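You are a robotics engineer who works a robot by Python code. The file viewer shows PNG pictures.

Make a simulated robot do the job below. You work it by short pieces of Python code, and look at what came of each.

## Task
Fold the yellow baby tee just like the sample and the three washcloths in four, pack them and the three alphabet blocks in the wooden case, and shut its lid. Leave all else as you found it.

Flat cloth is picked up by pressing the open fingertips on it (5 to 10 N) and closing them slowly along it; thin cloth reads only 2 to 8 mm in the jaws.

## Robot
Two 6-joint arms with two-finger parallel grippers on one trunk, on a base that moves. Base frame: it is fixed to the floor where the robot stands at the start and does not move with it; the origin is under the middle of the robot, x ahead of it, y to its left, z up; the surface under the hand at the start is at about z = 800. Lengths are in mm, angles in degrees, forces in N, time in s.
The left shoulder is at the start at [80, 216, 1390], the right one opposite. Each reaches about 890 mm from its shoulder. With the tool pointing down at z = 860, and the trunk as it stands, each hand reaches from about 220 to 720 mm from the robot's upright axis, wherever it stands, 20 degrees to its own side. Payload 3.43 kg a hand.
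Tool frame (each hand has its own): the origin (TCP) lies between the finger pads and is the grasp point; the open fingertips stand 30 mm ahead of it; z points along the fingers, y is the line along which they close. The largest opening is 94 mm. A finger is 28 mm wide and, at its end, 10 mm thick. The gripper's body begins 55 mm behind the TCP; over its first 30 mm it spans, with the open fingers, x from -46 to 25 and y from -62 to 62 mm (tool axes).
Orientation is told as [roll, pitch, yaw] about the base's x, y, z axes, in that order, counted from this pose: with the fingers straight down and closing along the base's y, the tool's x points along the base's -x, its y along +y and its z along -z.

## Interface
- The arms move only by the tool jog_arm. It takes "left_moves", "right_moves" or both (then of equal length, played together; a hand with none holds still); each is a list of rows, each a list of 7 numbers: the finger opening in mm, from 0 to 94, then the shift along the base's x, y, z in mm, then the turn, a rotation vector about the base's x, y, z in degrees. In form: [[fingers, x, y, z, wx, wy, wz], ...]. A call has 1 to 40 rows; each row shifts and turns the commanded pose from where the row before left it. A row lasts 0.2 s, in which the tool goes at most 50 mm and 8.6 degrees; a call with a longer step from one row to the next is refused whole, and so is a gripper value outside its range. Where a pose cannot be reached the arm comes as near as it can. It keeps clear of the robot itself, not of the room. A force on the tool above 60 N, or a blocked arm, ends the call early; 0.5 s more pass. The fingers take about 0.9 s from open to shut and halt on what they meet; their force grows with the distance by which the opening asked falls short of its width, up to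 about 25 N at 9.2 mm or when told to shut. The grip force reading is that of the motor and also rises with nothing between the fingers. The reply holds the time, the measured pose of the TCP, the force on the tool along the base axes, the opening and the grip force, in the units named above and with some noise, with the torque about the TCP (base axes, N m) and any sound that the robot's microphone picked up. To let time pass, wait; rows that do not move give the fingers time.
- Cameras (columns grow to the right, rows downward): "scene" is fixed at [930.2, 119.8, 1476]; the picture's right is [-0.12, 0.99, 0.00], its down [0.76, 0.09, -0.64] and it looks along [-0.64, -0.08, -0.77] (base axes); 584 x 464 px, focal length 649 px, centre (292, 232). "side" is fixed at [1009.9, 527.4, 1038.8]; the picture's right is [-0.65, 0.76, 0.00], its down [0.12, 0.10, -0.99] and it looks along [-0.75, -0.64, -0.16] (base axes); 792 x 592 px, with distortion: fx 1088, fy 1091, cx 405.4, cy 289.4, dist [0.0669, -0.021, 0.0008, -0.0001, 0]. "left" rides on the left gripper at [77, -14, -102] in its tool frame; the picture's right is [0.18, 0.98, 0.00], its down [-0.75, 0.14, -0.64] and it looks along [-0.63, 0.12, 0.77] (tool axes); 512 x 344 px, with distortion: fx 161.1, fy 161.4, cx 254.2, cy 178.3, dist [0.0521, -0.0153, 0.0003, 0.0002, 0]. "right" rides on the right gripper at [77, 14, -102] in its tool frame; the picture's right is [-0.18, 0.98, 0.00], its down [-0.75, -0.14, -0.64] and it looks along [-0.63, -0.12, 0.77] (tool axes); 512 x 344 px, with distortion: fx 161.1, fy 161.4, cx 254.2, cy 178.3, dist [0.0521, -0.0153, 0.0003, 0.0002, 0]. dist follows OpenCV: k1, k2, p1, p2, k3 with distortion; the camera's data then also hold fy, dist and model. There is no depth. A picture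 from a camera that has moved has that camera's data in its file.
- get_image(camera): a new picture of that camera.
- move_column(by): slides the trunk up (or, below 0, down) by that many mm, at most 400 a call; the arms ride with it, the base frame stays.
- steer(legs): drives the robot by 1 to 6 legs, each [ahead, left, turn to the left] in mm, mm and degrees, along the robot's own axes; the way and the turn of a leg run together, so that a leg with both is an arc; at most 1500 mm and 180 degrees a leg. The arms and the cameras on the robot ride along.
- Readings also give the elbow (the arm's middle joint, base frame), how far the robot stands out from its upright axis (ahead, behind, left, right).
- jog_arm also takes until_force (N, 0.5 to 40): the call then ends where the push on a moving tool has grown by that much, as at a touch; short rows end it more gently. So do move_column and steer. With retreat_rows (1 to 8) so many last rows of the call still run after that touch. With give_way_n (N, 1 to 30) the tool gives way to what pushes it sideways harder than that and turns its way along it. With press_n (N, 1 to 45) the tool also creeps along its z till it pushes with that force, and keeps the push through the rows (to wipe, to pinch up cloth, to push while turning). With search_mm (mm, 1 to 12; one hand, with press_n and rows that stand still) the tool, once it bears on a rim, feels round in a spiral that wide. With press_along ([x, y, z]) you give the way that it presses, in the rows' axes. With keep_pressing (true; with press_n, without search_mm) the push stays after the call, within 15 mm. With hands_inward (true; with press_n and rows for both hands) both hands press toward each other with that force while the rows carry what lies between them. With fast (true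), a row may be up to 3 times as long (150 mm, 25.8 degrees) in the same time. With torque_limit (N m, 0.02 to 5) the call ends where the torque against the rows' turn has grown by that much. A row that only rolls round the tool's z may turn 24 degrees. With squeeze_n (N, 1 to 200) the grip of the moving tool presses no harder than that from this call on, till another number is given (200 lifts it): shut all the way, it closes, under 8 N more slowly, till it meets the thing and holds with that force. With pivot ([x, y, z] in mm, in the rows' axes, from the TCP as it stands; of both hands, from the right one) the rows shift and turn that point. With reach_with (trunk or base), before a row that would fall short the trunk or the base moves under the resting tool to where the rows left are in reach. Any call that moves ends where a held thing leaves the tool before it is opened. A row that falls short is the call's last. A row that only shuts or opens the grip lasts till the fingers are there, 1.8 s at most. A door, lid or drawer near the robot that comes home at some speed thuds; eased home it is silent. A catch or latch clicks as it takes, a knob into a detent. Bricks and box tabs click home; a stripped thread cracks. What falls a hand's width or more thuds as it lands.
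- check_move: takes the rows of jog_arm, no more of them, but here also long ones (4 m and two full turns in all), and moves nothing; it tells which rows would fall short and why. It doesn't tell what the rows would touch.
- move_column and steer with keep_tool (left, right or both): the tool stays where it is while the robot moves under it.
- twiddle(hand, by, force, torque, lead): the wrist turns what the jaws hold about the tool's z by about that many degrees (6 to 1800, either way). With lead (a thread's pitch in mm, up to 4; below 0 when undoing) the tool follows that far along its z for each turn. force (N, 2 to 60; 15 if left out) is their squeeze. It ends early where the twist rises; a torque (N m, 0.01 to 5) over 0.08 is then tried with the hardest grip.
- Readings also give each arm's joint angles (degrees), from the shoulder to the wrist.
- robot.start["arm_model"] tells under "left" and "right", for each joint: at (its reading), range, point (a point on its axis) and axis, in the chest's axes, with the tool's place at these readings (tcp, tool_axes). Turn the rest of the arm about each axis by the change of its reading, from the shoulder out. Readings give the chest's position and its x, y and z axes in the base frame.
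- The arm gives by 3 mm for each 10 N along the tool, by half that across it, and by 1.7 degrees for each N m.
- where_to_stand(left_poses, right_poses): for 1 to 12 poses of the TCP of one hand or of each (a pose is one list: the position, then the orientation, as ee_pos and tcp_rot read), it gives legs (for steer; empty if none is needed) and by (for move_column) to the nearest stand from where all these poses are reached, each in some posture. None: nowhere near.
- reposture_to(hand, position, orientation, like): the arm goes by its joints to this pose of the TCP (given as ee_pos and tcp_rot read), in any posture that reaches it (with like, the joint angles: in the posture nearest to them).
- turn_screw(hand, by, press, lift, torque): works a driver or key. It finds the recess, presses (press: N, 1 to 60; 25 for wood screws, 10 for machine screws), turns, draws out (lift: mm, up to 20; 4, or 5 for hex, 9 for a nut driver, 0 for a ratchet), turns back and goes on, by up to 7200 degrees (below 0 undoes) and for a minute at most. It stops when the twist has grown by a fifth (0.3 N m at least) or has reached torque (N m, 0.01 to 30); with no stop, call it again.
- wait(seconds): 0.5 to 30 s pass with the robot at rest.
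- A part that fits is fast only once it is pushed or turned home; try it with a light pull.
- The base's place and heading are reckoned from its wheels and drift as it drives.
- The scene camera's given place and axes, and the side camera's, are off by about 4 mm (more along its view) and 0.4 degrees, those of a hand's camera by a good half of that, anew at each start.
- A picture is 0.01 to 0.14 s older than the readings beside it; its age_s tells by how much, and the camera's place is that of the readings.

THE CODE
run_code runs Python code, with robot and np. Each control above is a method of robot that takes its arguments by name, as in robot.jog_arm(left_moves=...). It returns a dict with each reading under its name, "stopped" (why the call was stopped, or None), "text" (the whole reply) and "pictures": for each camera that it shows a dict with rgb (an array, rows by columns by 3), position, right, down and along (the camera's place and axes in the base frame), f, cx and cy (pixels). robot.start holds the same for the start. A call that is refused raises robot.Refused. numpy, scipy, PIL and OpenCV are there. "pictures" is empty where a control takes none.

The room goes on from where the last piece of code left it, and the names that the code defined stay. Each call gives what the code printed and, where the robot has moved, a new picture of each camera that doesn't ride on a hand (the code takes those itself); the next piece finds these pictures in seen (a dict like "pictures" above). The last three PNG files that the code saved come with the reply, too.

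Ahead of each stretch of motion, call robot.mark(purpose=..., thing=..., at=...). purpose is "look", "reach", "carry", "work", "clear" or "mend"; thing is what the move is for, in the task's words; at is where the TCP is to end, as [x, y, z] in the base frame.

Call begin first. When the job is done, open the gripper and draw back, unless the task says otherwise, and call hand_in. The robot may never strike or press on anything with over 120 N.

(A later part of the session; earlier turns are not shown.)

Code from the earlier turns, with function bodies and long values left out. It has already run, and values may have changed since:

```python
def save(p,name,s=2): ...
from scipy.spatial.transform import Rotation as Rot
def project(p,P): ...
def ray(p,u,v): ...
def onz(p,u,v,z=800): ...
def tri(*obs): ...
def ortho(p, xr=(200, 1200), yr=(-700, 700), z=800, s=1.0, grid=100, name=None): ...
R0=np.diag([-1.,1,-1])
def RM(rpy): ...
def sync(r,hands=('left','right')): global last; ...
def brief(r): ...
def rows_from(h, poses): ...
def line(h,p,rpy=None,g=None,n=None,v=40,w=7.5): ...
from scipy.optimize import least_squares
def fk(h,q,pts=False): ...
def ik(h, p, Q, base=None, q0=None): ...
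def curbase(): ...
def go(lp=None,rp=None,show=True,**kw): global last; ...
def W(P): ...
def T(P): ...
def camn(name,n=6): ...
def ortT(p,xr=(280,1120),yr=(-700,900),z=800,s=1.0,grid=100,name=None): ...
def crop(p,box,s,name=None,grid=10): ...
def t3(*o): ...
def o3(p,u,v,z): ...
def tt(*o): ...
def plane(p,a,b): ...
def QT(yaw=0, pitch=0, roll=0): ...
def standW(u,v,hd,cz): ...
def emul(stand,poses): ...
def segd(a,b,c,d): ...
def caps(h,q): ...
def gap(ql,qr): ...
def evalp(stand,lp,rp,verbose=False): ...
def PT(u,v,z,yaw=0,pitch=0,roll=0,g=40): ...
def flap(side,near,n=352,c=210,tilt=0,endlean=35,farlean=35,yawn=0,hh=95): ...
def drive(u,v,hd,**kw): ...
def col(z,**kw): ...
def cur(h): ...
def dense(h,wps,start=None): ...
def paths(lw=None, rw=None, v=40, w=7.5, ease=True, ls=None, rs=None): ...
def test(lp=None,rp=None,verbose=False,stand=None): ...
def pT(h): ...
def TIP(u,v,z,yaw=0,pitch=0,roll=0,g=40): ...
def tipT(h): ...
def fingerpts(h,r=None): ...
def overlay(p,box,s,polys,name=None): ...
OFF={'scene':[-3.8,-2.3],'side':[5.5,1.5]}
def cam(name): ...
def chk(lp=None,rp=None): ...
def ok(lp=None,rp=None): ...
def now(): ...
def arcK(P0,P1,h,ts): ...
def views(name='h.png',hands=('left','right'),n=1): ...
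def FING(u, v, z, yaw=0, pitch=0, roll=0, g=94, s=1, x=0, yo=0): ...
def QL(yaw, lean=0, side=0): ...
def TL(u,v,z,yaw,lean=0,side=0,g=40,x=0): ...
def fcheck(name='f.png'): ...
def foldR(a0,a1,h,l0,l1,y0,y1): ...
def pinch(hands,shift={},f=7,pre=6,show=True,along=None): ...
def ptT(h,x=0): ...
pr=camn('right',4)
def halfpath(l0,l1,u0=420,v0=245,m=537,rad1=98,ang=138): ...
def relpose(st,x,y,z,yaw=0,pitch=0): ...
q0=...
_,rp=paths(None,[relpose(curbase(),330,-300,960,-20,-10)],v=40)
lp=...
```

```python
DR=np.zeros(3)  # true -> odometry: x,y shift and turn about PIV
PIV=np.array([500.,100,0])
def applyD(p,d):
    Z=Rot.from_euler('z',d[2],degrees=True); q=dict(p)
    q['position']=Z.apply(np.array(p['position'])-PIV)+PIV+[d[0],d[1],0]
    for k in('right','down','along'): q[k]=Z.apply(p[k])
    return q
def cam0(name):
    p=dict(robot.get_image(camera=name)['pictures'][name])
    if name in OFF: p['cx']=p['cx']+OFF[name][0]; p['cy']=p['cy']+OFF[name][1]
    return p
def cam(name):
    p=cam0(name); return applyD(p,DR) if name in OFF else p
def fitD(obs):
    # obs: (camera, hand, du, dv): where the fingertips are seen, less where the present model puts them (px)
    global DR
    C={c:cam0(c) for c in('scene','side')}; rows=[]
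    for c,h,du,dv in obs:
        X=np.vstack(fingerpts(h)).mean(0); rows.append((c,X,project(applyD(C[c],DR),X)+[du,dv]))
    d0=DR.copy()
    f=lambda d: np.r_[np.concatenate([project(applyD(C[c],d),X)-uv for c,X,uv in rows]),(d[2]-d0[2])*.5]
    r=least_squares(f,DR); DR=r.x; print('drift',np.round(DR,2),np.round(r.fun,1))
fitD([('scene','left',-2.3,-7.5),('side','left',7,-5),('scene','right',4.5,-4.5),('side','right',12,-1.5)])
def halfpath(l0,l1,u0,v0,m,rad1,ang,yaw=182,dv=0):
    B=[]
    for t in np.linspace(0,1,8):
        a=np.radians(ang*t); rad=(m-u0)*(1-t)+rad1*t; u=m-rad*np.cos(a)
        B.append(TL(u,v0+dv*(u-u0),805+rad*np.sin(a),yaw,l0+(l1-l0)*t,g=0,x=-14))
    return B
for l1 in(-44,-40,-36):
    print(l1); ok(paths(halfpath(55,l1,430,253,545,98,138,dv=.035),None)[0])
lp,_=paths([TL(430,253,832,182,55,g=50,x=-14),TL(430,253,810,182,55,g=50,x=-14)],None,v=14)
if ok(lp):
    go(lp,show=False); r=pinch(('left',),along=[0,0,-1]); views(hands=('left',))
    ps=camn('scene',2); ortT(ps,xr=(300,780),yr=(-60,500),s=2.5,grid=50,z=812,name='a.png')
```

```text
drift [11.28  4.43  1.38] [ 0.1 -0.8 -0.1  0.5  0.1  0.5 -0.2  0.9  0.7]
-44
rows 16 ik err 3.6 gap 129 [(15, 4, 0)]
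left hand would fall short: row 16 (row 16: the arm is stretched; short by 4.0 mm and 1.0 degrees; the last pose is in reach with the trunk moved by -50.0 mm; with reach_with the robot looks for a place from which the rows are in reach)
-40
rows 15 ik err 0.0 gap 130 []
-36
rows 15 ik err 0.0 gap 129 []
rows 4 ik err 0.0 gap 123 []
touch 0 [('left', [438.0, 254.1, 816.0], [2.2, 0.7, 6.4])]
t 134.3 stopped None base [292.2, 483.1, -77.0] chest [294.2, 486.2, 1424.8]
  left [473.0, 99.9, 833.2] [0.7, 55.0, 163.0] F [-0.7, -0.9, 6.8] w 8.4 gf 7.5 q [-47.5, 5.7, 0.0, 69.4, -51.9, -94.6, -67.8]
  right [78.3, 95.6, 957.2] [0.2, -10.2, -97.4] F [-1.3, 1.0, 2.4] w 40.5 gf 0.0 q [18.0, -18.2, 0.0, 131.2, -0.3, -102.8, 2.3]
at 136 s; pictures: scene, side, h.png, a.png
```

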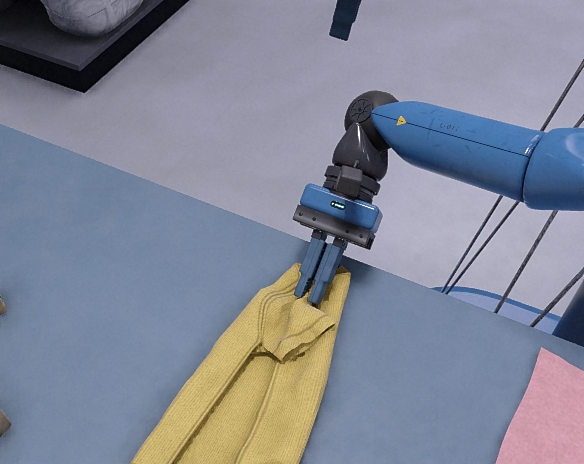

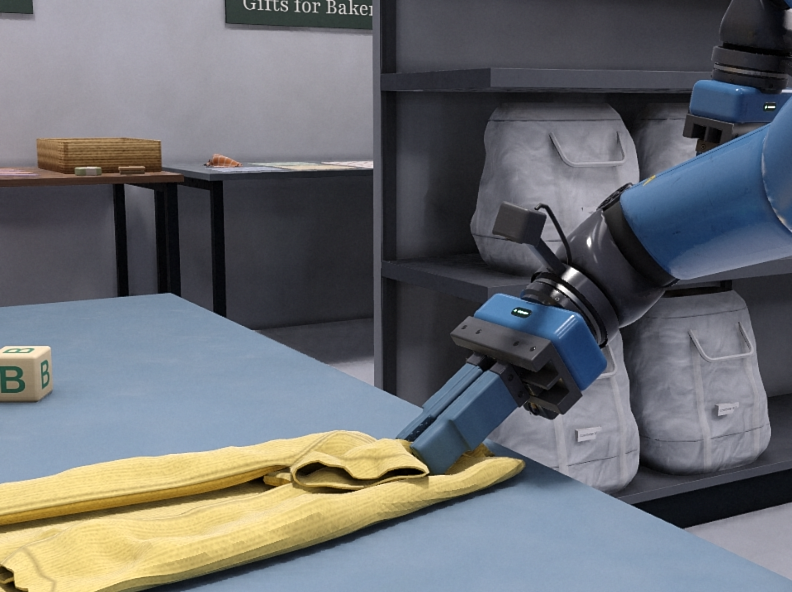

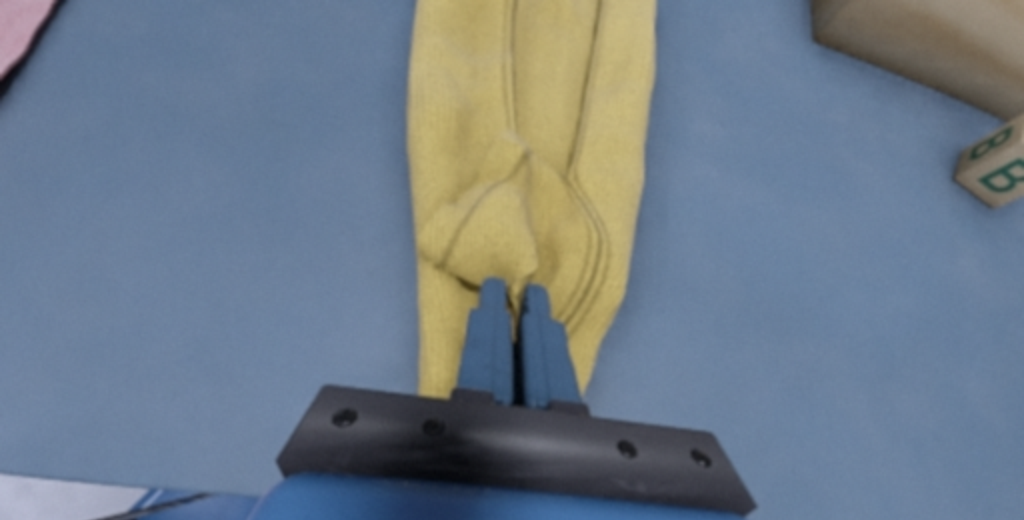

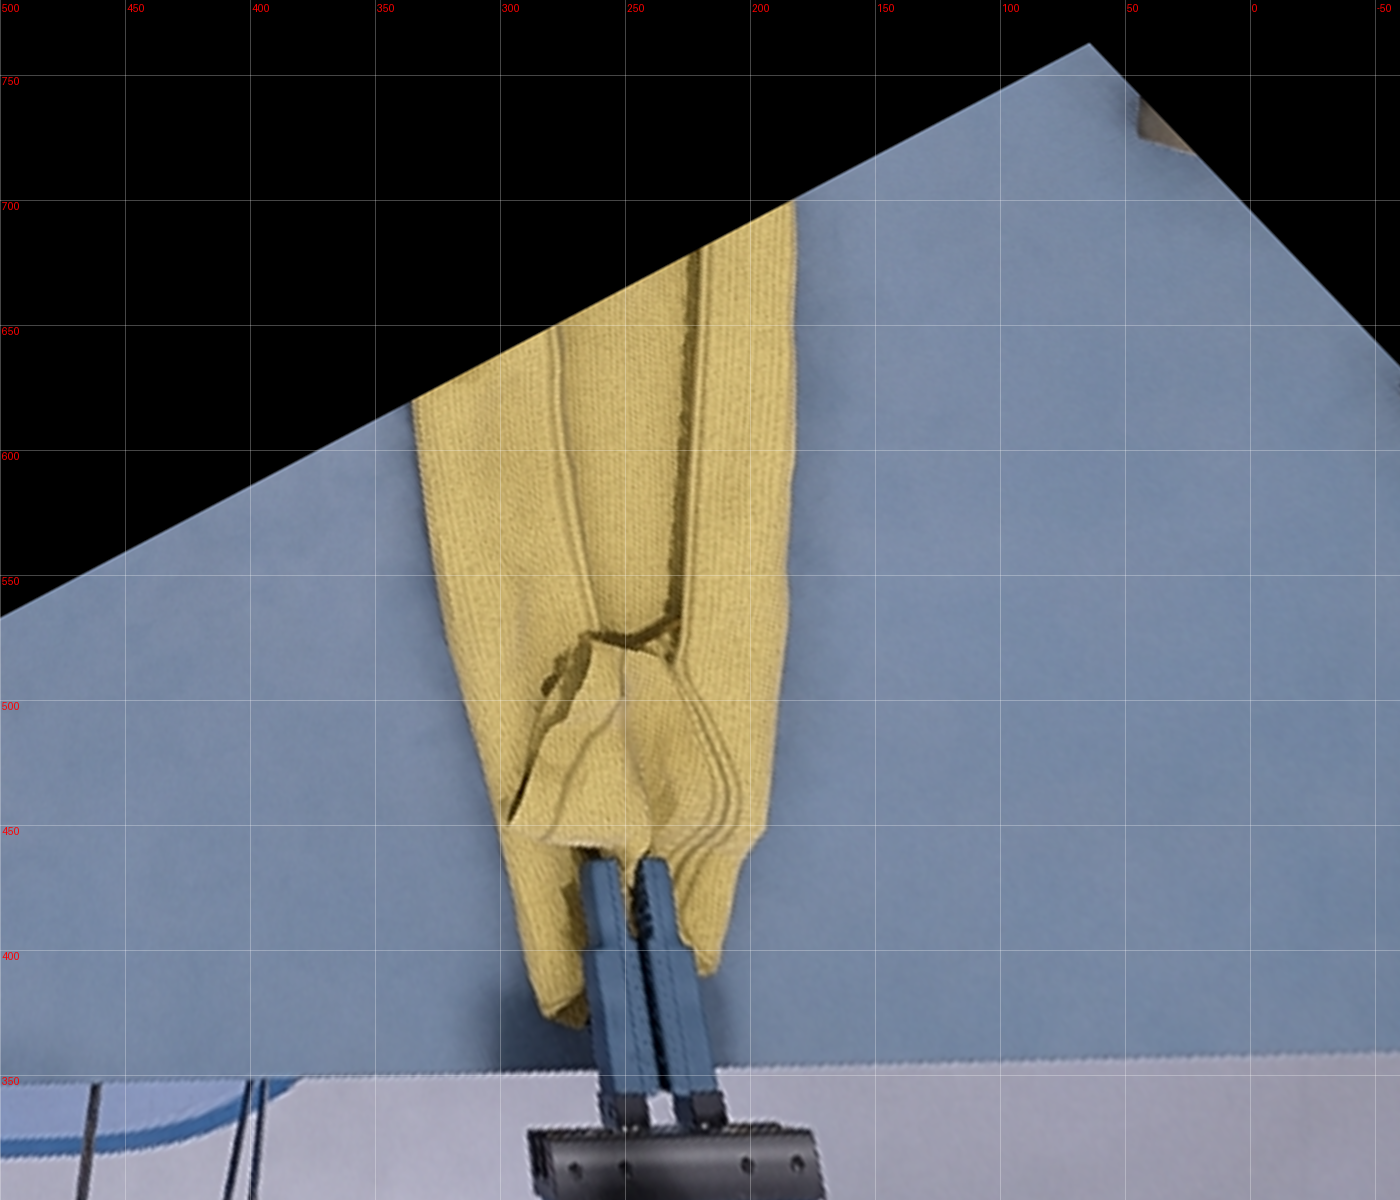

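```python
a0=ptT('left',-14); print(a0)
B=halfpath(55,-42,a0[0],a0[1],545,98,135,dv=.035)[1:]
robot.mark(purpose='work',thing='yellow baby tee',at=list(B[-1][0]))
lp,_=paths(B,None,v=20,w=5.5)
if ok(lp):
    r=go(lp); views(hands=('left',))
    ps=camn('scene',2); ortT(ps,xr=(300,780),yr=(-60,500),s=2.5,grid=50,z=812,name='a.png')
```

```text
[429.1 252.4 804.5]
rows 19 ik err 0.0 gap 136 []
t 141.6 stopped None base [292.3, 483.1, -77.0] chest [295.2, 485.0, 1424.8]
  left [696.5, 30.2, 883.2] [-0.1, -42.1, 162.1] F [1.3, 0.5, 1.6] w 7.8 gf 5.9 q [20.0, 43.9, 0.0, 24.1, 25.5, -101.8, -143.4]
  right [79.0, 94.8, 957.0] [0.1, -10.2, -97.4] F [-0.4, 0.5, 0.9] w 40.5 gf 0.0 q [18.0, -18.2, 0.0, 131.2, -0.3, -102.8, 2.3]
at 142 s; pictures: scene, side, h.png, a.png
```

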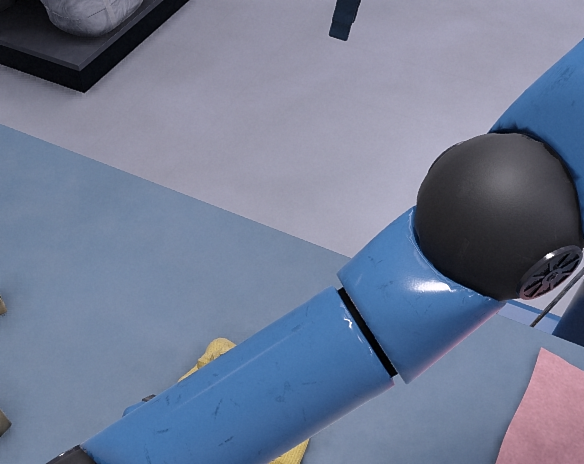

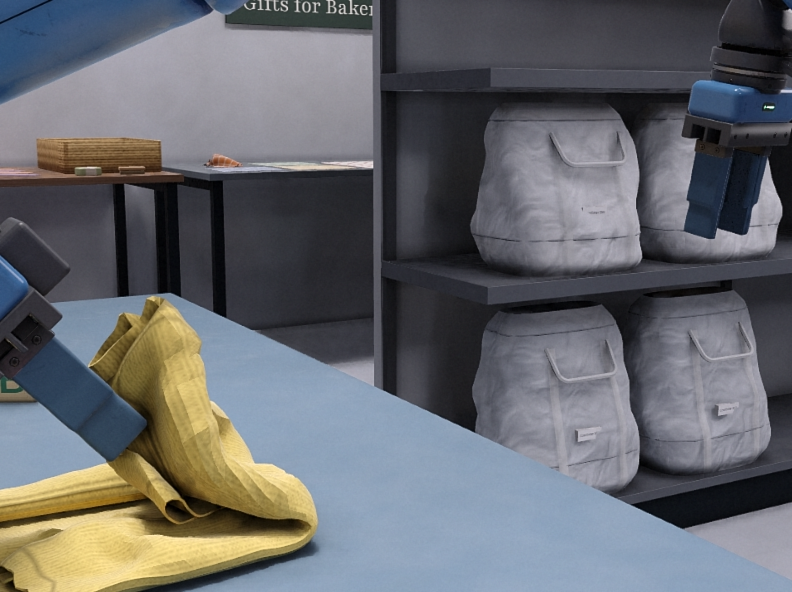

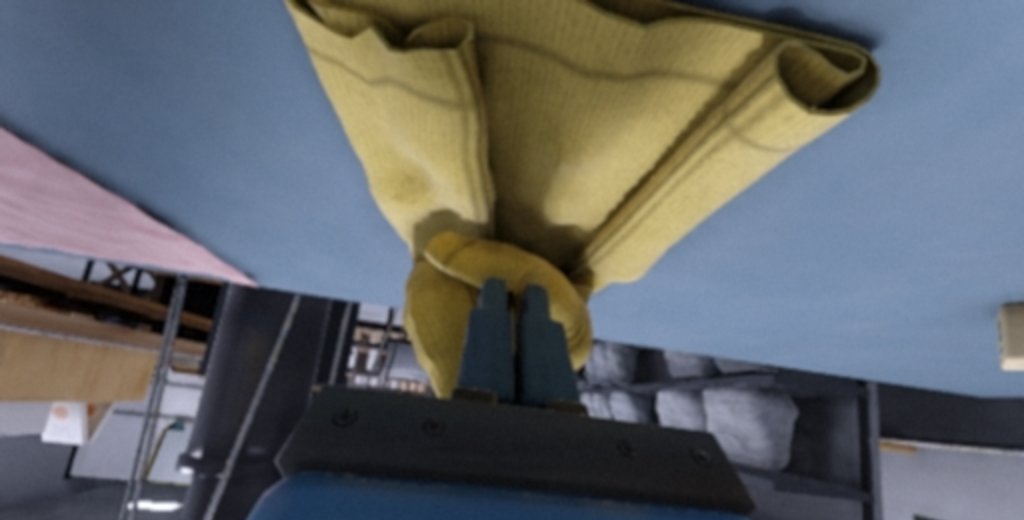

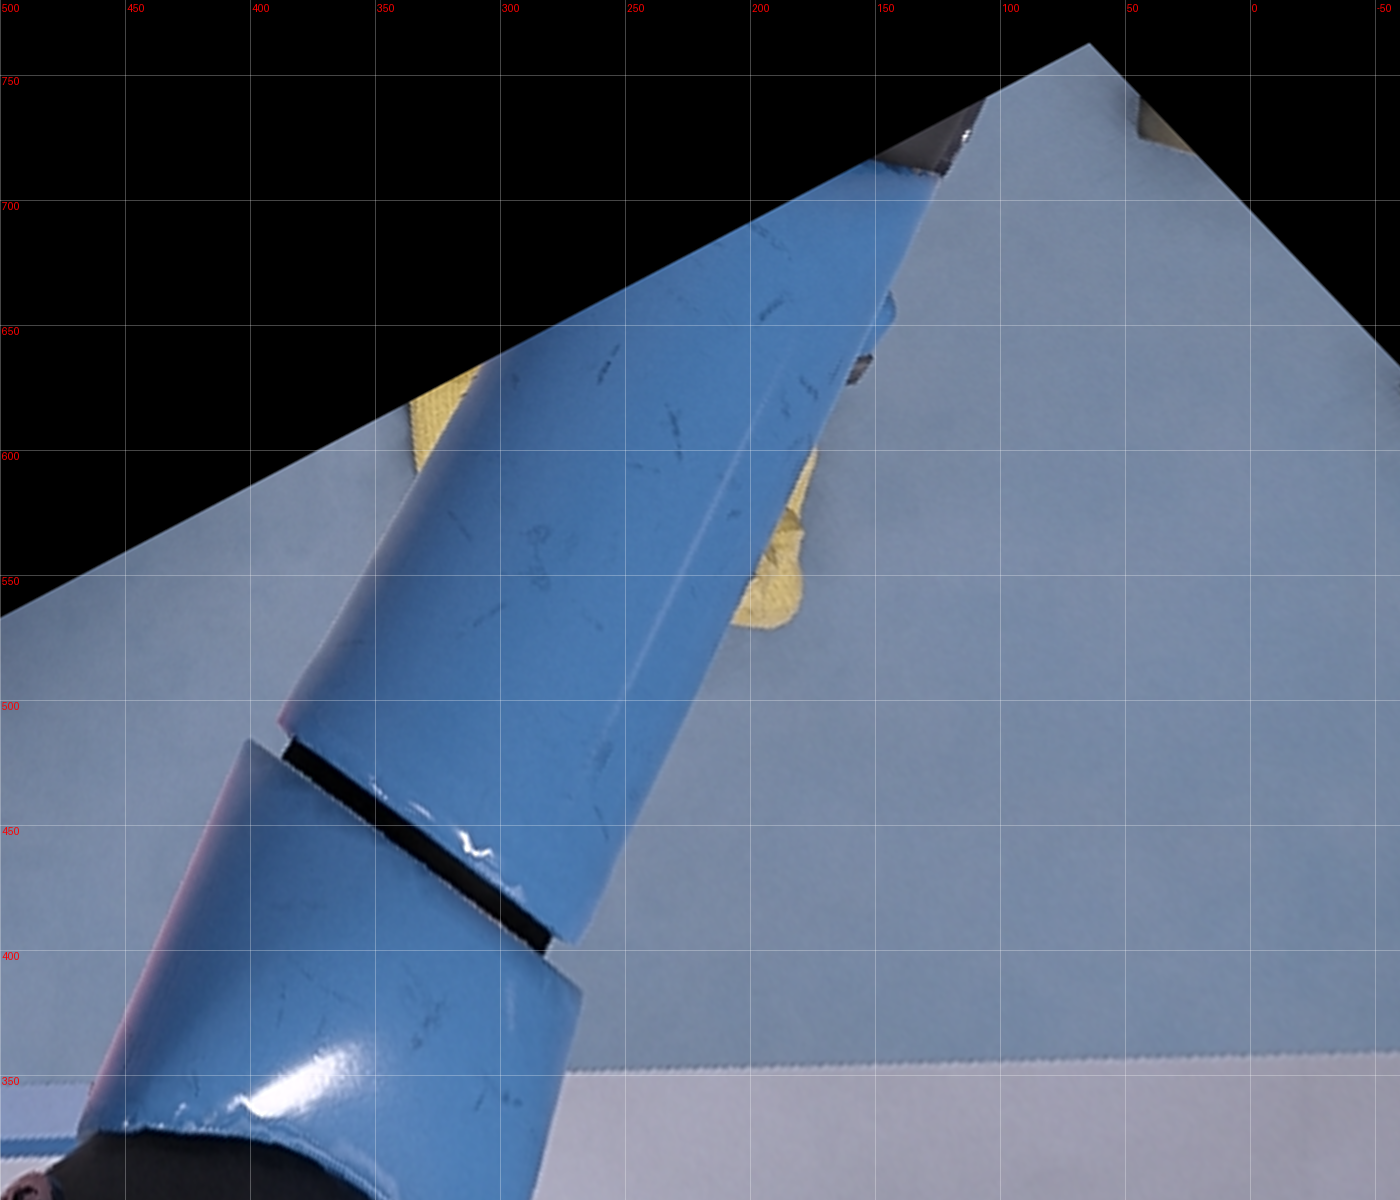

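```python
pd=camn('side',2); pl=camn('left',3)
def onv(p,u,v,vv):
    o,d=ray(p,u,v); o=T(o);d=T(d); return np.round(o+d*(vv-o[1])/d[1],1)
crop(pd,(0,280,360,592),4,'a.png',20)
for vv in(315,325): print('crease',onv(pd,318,520,vv),'top',onv(pd,300,482,vv),'bottom',onv(pd,300,549,vv))
ortT(pl,xr=(620,760),yr=(150,370),s=5,grid=10,z=808,name='b.png')
print(ptT('left',-14), 'tab top',onv(pd,152,296,275))
```

```text
crease [535.2 315.  813.2] top [545.7 315.  837. ] bottom [546.3 315.  798.5]
crease [539.6 325.  817.4] top [549.9 325.  840.8] bottom [550.5 325.  803. ]
[614.3 258.9 874.3] tab top [613.  275.  940.5]
at 142 s; pictures: a.png, b.png
```

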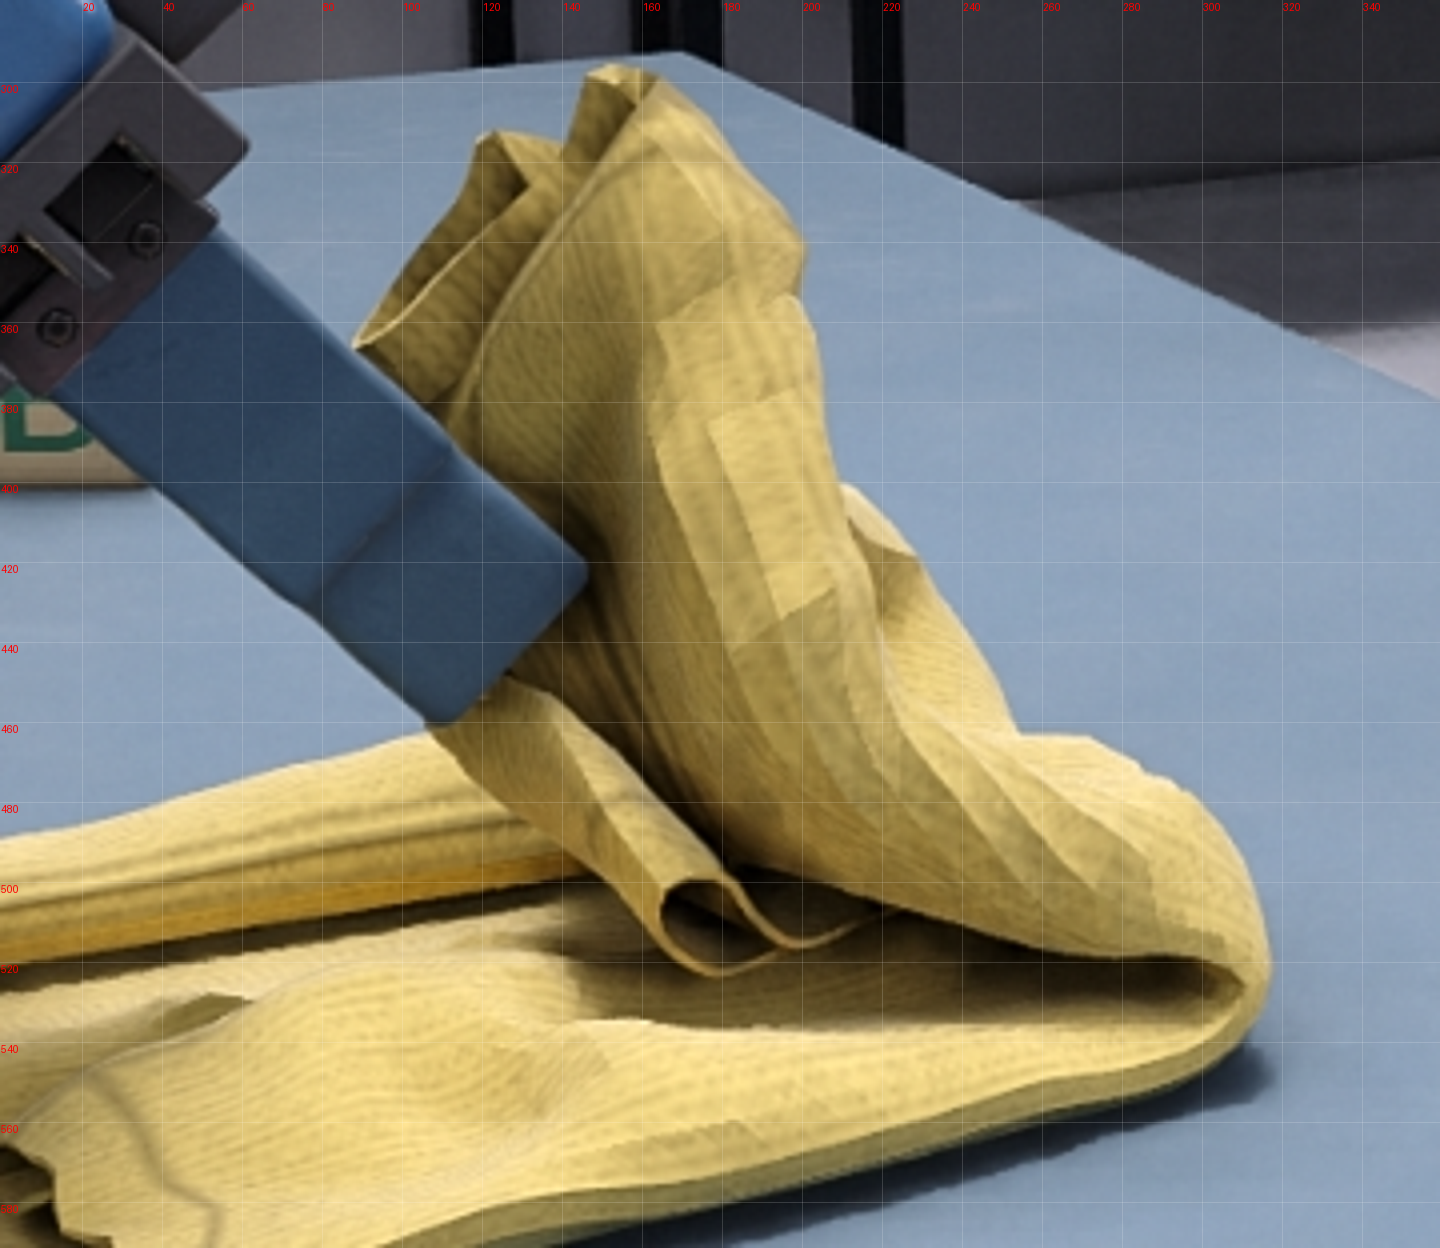

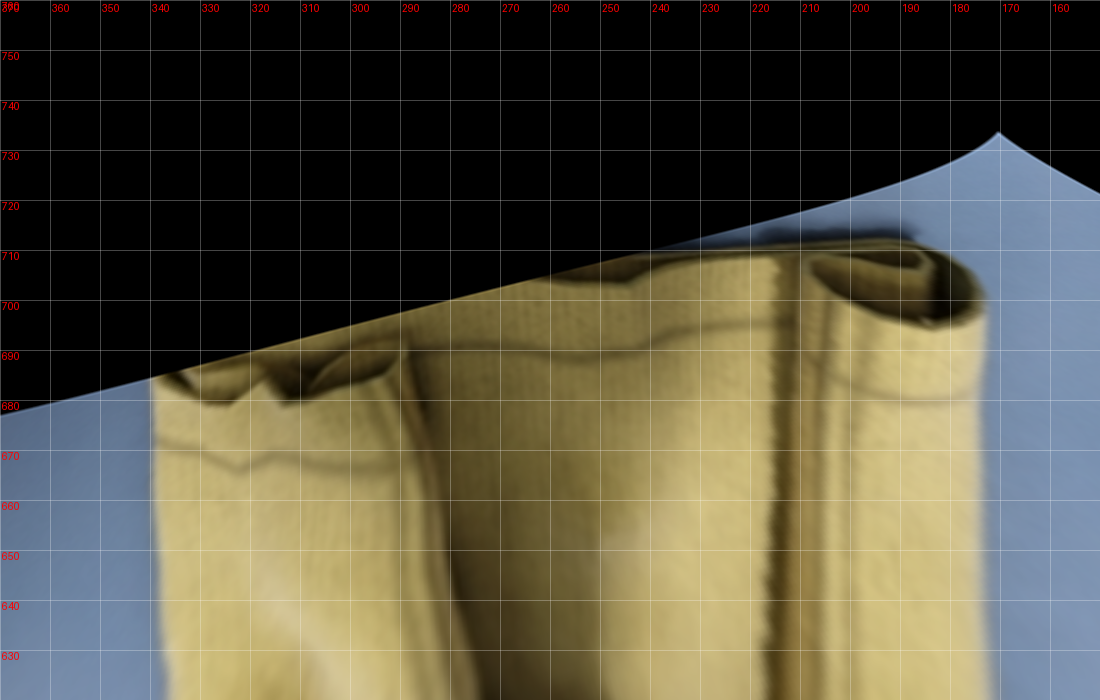

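```python
a=TL(645,260,864,182,-41,g=0,x=-14)
out=[TL(672,261,862,182,-33,g=70,x=-14),TL(715,262,866,182,-14,g=70,x=-14),TL(738,264,890,180,0,g=70,x=-14)]
for cz in(1385,1365,1345):
    st=list(curbase()); st[3]=cz
    print(cz,end=' '); test([cur('left'),a]+out,None,stand=st)
```

```text
1385 rows 5 ik err 0.0 gap 321 []
1365 rows 5 ik err 13.1 gap 321 [(0, 13, 1)]
1345 rows 5 ik err 26.9 gap 321 [(0, 27, 14), (1, 6, 14), (2, 0, 14), (3, 0, 14), (4, 0, 14)]
at 142 s; pictures: none, as the robot has not moved
```

```python
r=col(1385,keep_tool='left'); print(ptT('left',-14))
lp,_=paths([a],None,v=12)
lp+=[(a[0],a[1],70)]
lp2,_=paths(out,None,v=20,w=6,ls=lp[-1])
if ok(lp+lp2):
    robot.mark(purpose='work',thing='yellow baby tee',at=list(a[0]))
    go(lp,show=False); save(cam('side'),'s0.png',1)
    robot.mark(purpose='clear',thing='yellow baby tee',at=list(out[-1][0]))
    r=go(lp2); views(hands=('left',))
    pl=camn('left',3); ortT(pl,xr=(480,780),yr=(120,400),s=3.5,grid=20,z=820,name='b.png')
```

```text
t 143.6 stopped None base [292.2, 483.1, -77.0] chest [294.9, 485.5, 1384.5]
  left [696.1, 30.4, 883.5] [-0.1, -41.9, 162.1] F [-0.9, 0.3, 0.0] w 7.8 gf 6.0 q [19.9, 37.3, 0.0, 44.5, 27.4, -114.0, -136.9]
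  right [79.0, 94.5, 918.0] [0.1, -10.2, -97.4] F [-0.5, 0.9, -0.4] w 40.5 gf 0.1 q [17.9, -18.1, 0.0, 131.3, -0.3, -103.0, 2.4]
[615.6 260.2 870.5]
rows 13 ik err 0.0 gap 320 []
t 149.0 stopped None base [292.2, 483.1, -77.0] chest [294.9, 485.5, 1384.6]
  left [796.5, -1.7, 920.3] [0.4, -0.2, 160.4] F [-0.7, -0.6, 1.1] w 70.2 gf 0.0 q [18.1, 30.4, 0.0, 72.5, 0.5, -102.8, -140.5]
  right [78.9, 95.3, 917.4] [0.1, -10.2, -97.4] F [-0.2, 1.9, -0.4] w 40.5 gf 0.1 q [17.9, -18.2, 0.0, 131.3, -0.3, -102.9, 2.3]
at 149 s; pictures: scene, side, s0.png, h.png, b.png
```

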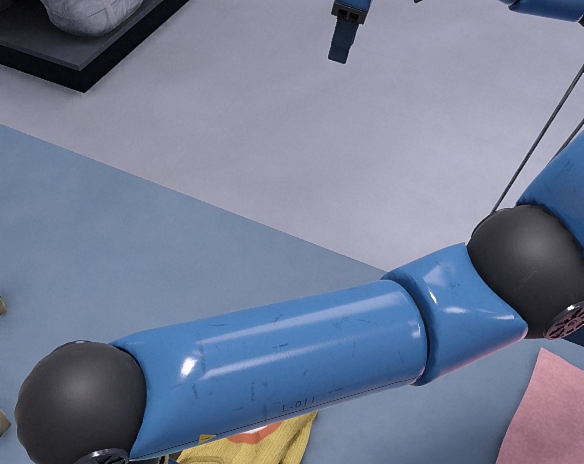

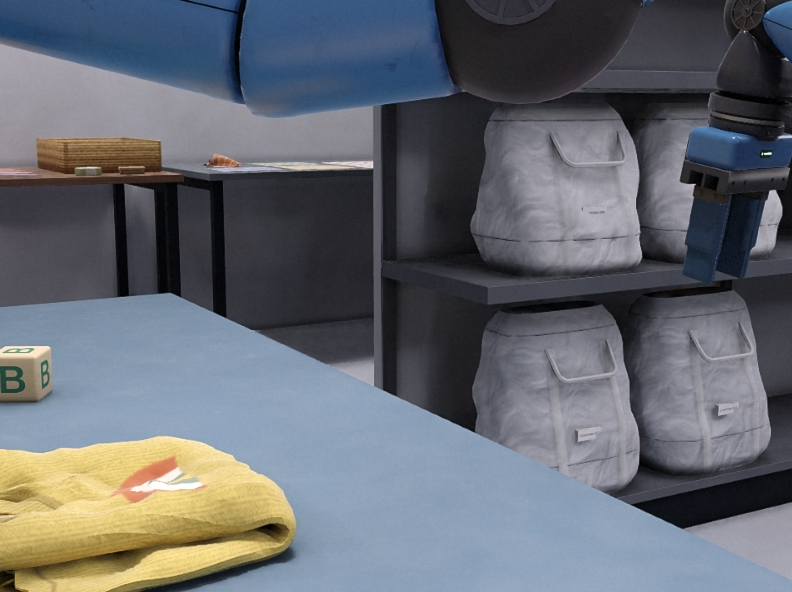

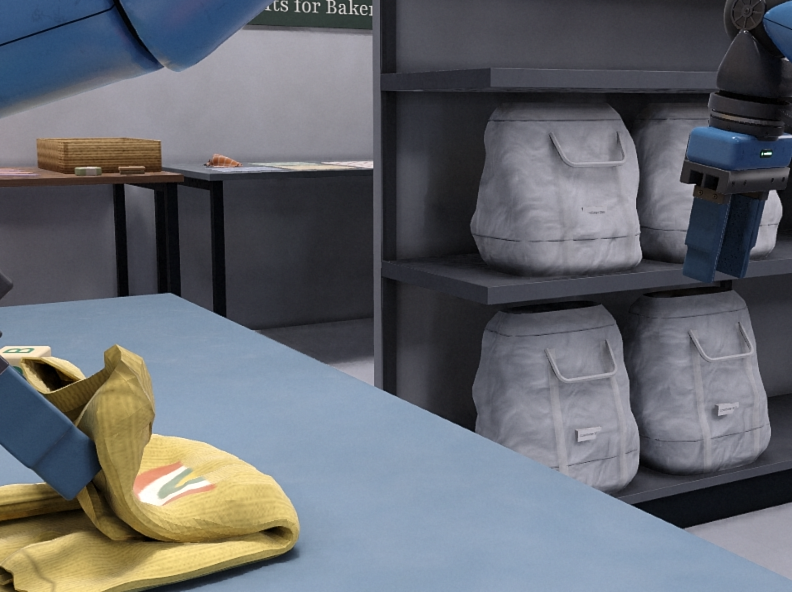

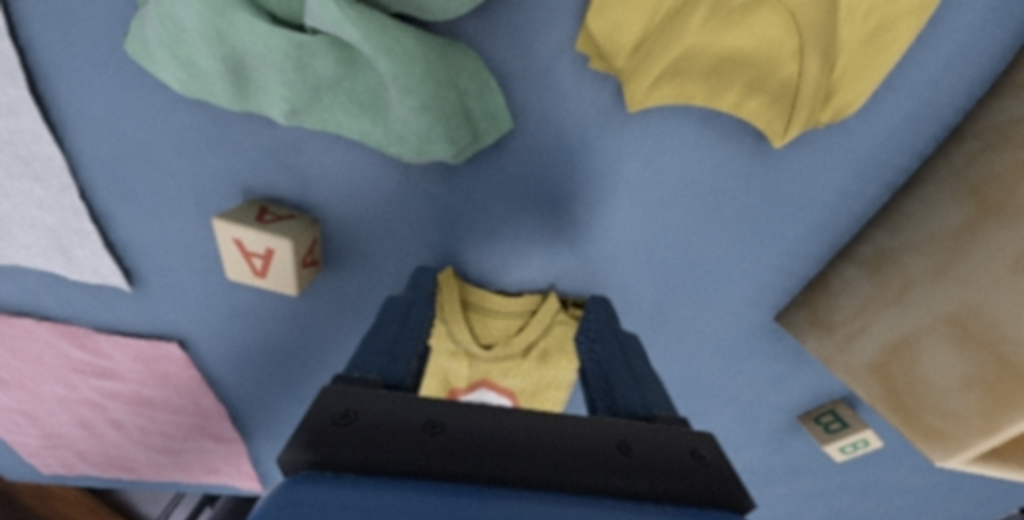

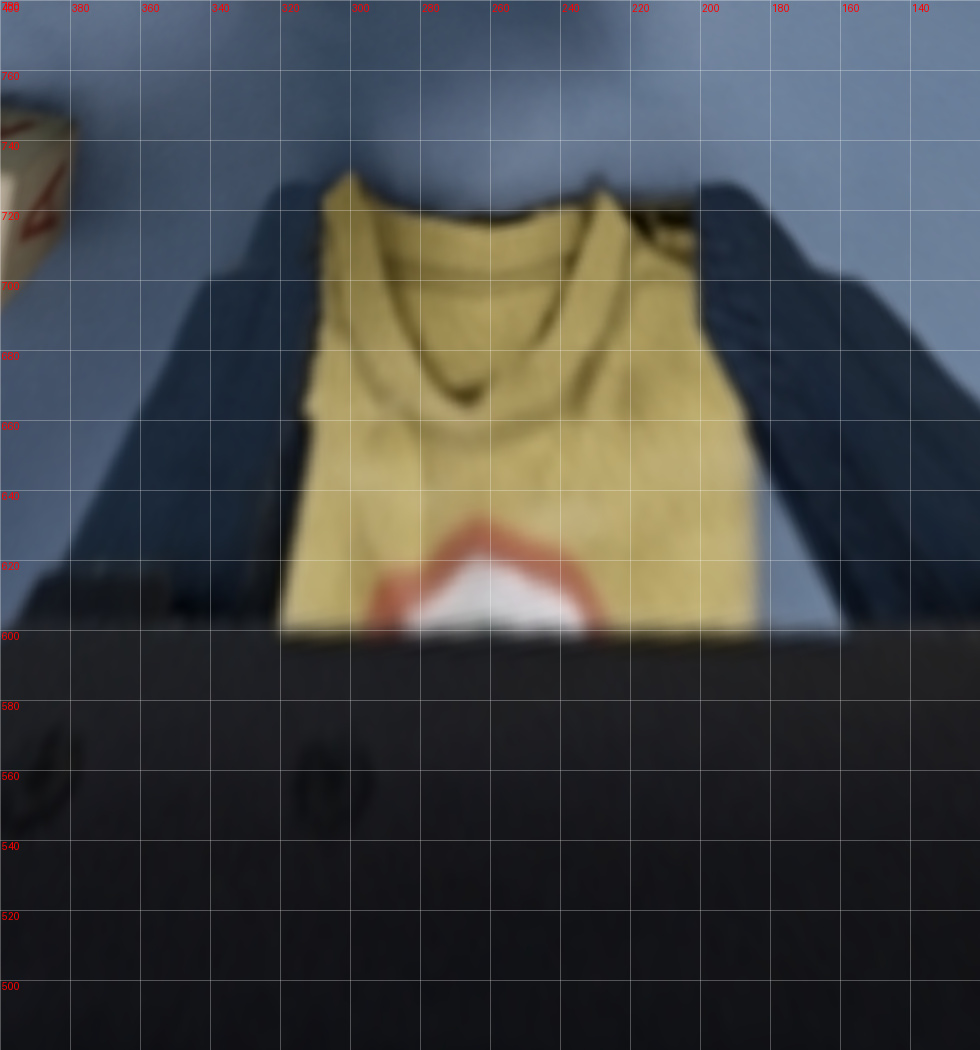

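```python
def rigid(h0,lean0,axis,theta,x):
    pass
def foldpath(P0,Q0,m,dirn,theta,rad1,ang,x,n=7,axis='v',side=0.,zc=803):
    # contact point P0 (table axes), crease at coordinate m along the fold direction dirn (2-vector, unit), hand turns rigidly by theta
    d=np.array([dirn[0],dirn[1],0.]); P0=np.array(P0,float); r0=m; C=P0+d*r0; ax=np.cross([0,0,1.],d); out=[]
    for t in np.linspace(0,1,n+1):
        a=np.radians(ang*t); rad=r0*(1-t)+rad1*t
        P=C-d*rad*np.cos(a)+ax*side*t; P[2]=(P0[2]*(1-t)+zc*t)+rad*np.sin(a)
        Q=Rot.from_rotvec(W(ax)*np.radians(theta*t))*Q0
        out.append((W(P)-(Q.as_matrix()@R0)@np.array([x,0,30]),Q,0))
    return out
def evalq(st,A,B):
    ql=[0,20,0,80,0,-90,0];qr=list(ql);E=[];G=1e9
    for a,b in zip(A,B):
        ql,e1=ik('left',a[0],a[1],st,ql); qr,e2=ik('right',b[0],b[1],st,qr); E.append(round(max(e1,e2))); G=min(G,gap(ql,qr))
    return E,round(G),np.round(ql)
for u in(40,70,100):
  for cz in(1385,1425):
    for l0 in(35,42):
        A=foldpath([608,637+84,802],QL(20,l0),118,(-1,0),92,102,145,-14)
        B=foldpath([608,637-84,802],QL(-20,l0),118,(-1,0),92,102,145,-14)
        print(u,cz,l0,evalq(standW(u,637,0,cz),A,B))
```

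```text
40 1385 35 ([30, 0, 0, 0, 0, 0, 0, 0], 58, array([-47., -36.,   0., 114., -53., -37.,  90.]))
40 1385 42 ([51, 0, 0, 0, 0, 0, 0, 0], 65, array([-40., -36.,   0., 119., -32., -36.,  66.]))
40 1425 35 ([48, 0, 0, 0, 0, 0, 0, 0], 58, array([-47., -34.,   0., 106., -61., -34.,  99.]))
40 1425 42 ([69, 2, 0, 0, 0, 0, 0, 0], 65, array([-40., -34.,   0., 110., -37., -31.,  73.]))
70 1385 35 ([10, 0, 0, 0, 0, 0, 0, 0], 58, array([-60., -39.,   0., 115., -60., -46., 102.]))
70 1385 42 ([31, 0, 2, 0, 0, 0, 0, 0], 65, array([-50., -39.,   0., 120., -42., -41.,  81.]))
70 1425 35 ([28, 0, 0, 0, 0, 0, 0, 0], 58, array([-60., -36.,   0., 107., -65., -43., 110.]))
70 1425 42 ([50, 0, 0, 0, 0, 0, 0, 0], 65, array([-50., -37.,   0., 112., -48., -36.,  88.]))
100 1385 35 ([0, 0, 0, 0, 0, 0, 0, 0], 58, array([-76., -40.,   0., 116., -63., -59., 113.]))
100 1385 42 ([11, 2, 10, 0, 0, 0, 0, 0], 62, array([-65., -42.,   0., 121., -51., -50.,  97.]))
100 1425 35 ([9, 0, 0, 0, 0, 0, 0, 0], 58, array([-76., -38.,   0., 107., -66., -57., 119.]))
100 1425 42 ([30, 0, 0, 0, 0, 0, 0, 0], 65, array([-65., -40.,   0., 112., -55., -47., 104.]))
at 149 s; pictures: none, as the robot has not moved
```

```python
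robot.mark(purpose='reach',thing='pink washcloth',at=list(TIP(595,745,803,-90)[0]))
b=curbase()
lp,rp=paths([relpose(b,500,150,925,-90,-3)],[relpose(b,500,-150,925,90,-3)],v=36)
if ok(lp,rp):
    go(lp,rp,show=False)
    r=drive(35,642,1.4)
    pl=camn('left',3);pr=camn('right',3);ps=camn('scene',3)
    ortT(pl,xr=(320,760),yr=(440,900),s=2.5,grid=20,z=802,name='a.png');ortT(pr,xr=(320,760),yr=(400,860),s=2.5,grid=20,z=802,name='b.png')
    fcheck()
```

```text
rows 16 ik err 0.0 gap 212 []
t 158.7 stopped stopped in leg 1: the robot was blocked (the scanner: something stands in the base's way); the commanded pose is now the measured one base [291.7, 525.3, -58.0] chest [292.7, 526.1, 1384.6]
  left [684.7, 181.7, 924.1] [0.3, -3.0, -148.1] F [0.9, -0.9, -0.2] w 40.2 gf 0.1 q [-7.4, 12.6, 0.0, 100.4, 3.1, -112.3, -81.4]
  right [429.6, 23.3, 924.8] [0.0, -3.0, 32.0] F [-1.8, 0.9, 1.9] w 40.5 gf 0.1 q [-7.5, 12.8, 0.0, 100.3, 3.2, -112.6, -81.4]
stand [100. 593.] -38.5
at 159 s; pictures: scene, side, a.png, b.png, f.png
```

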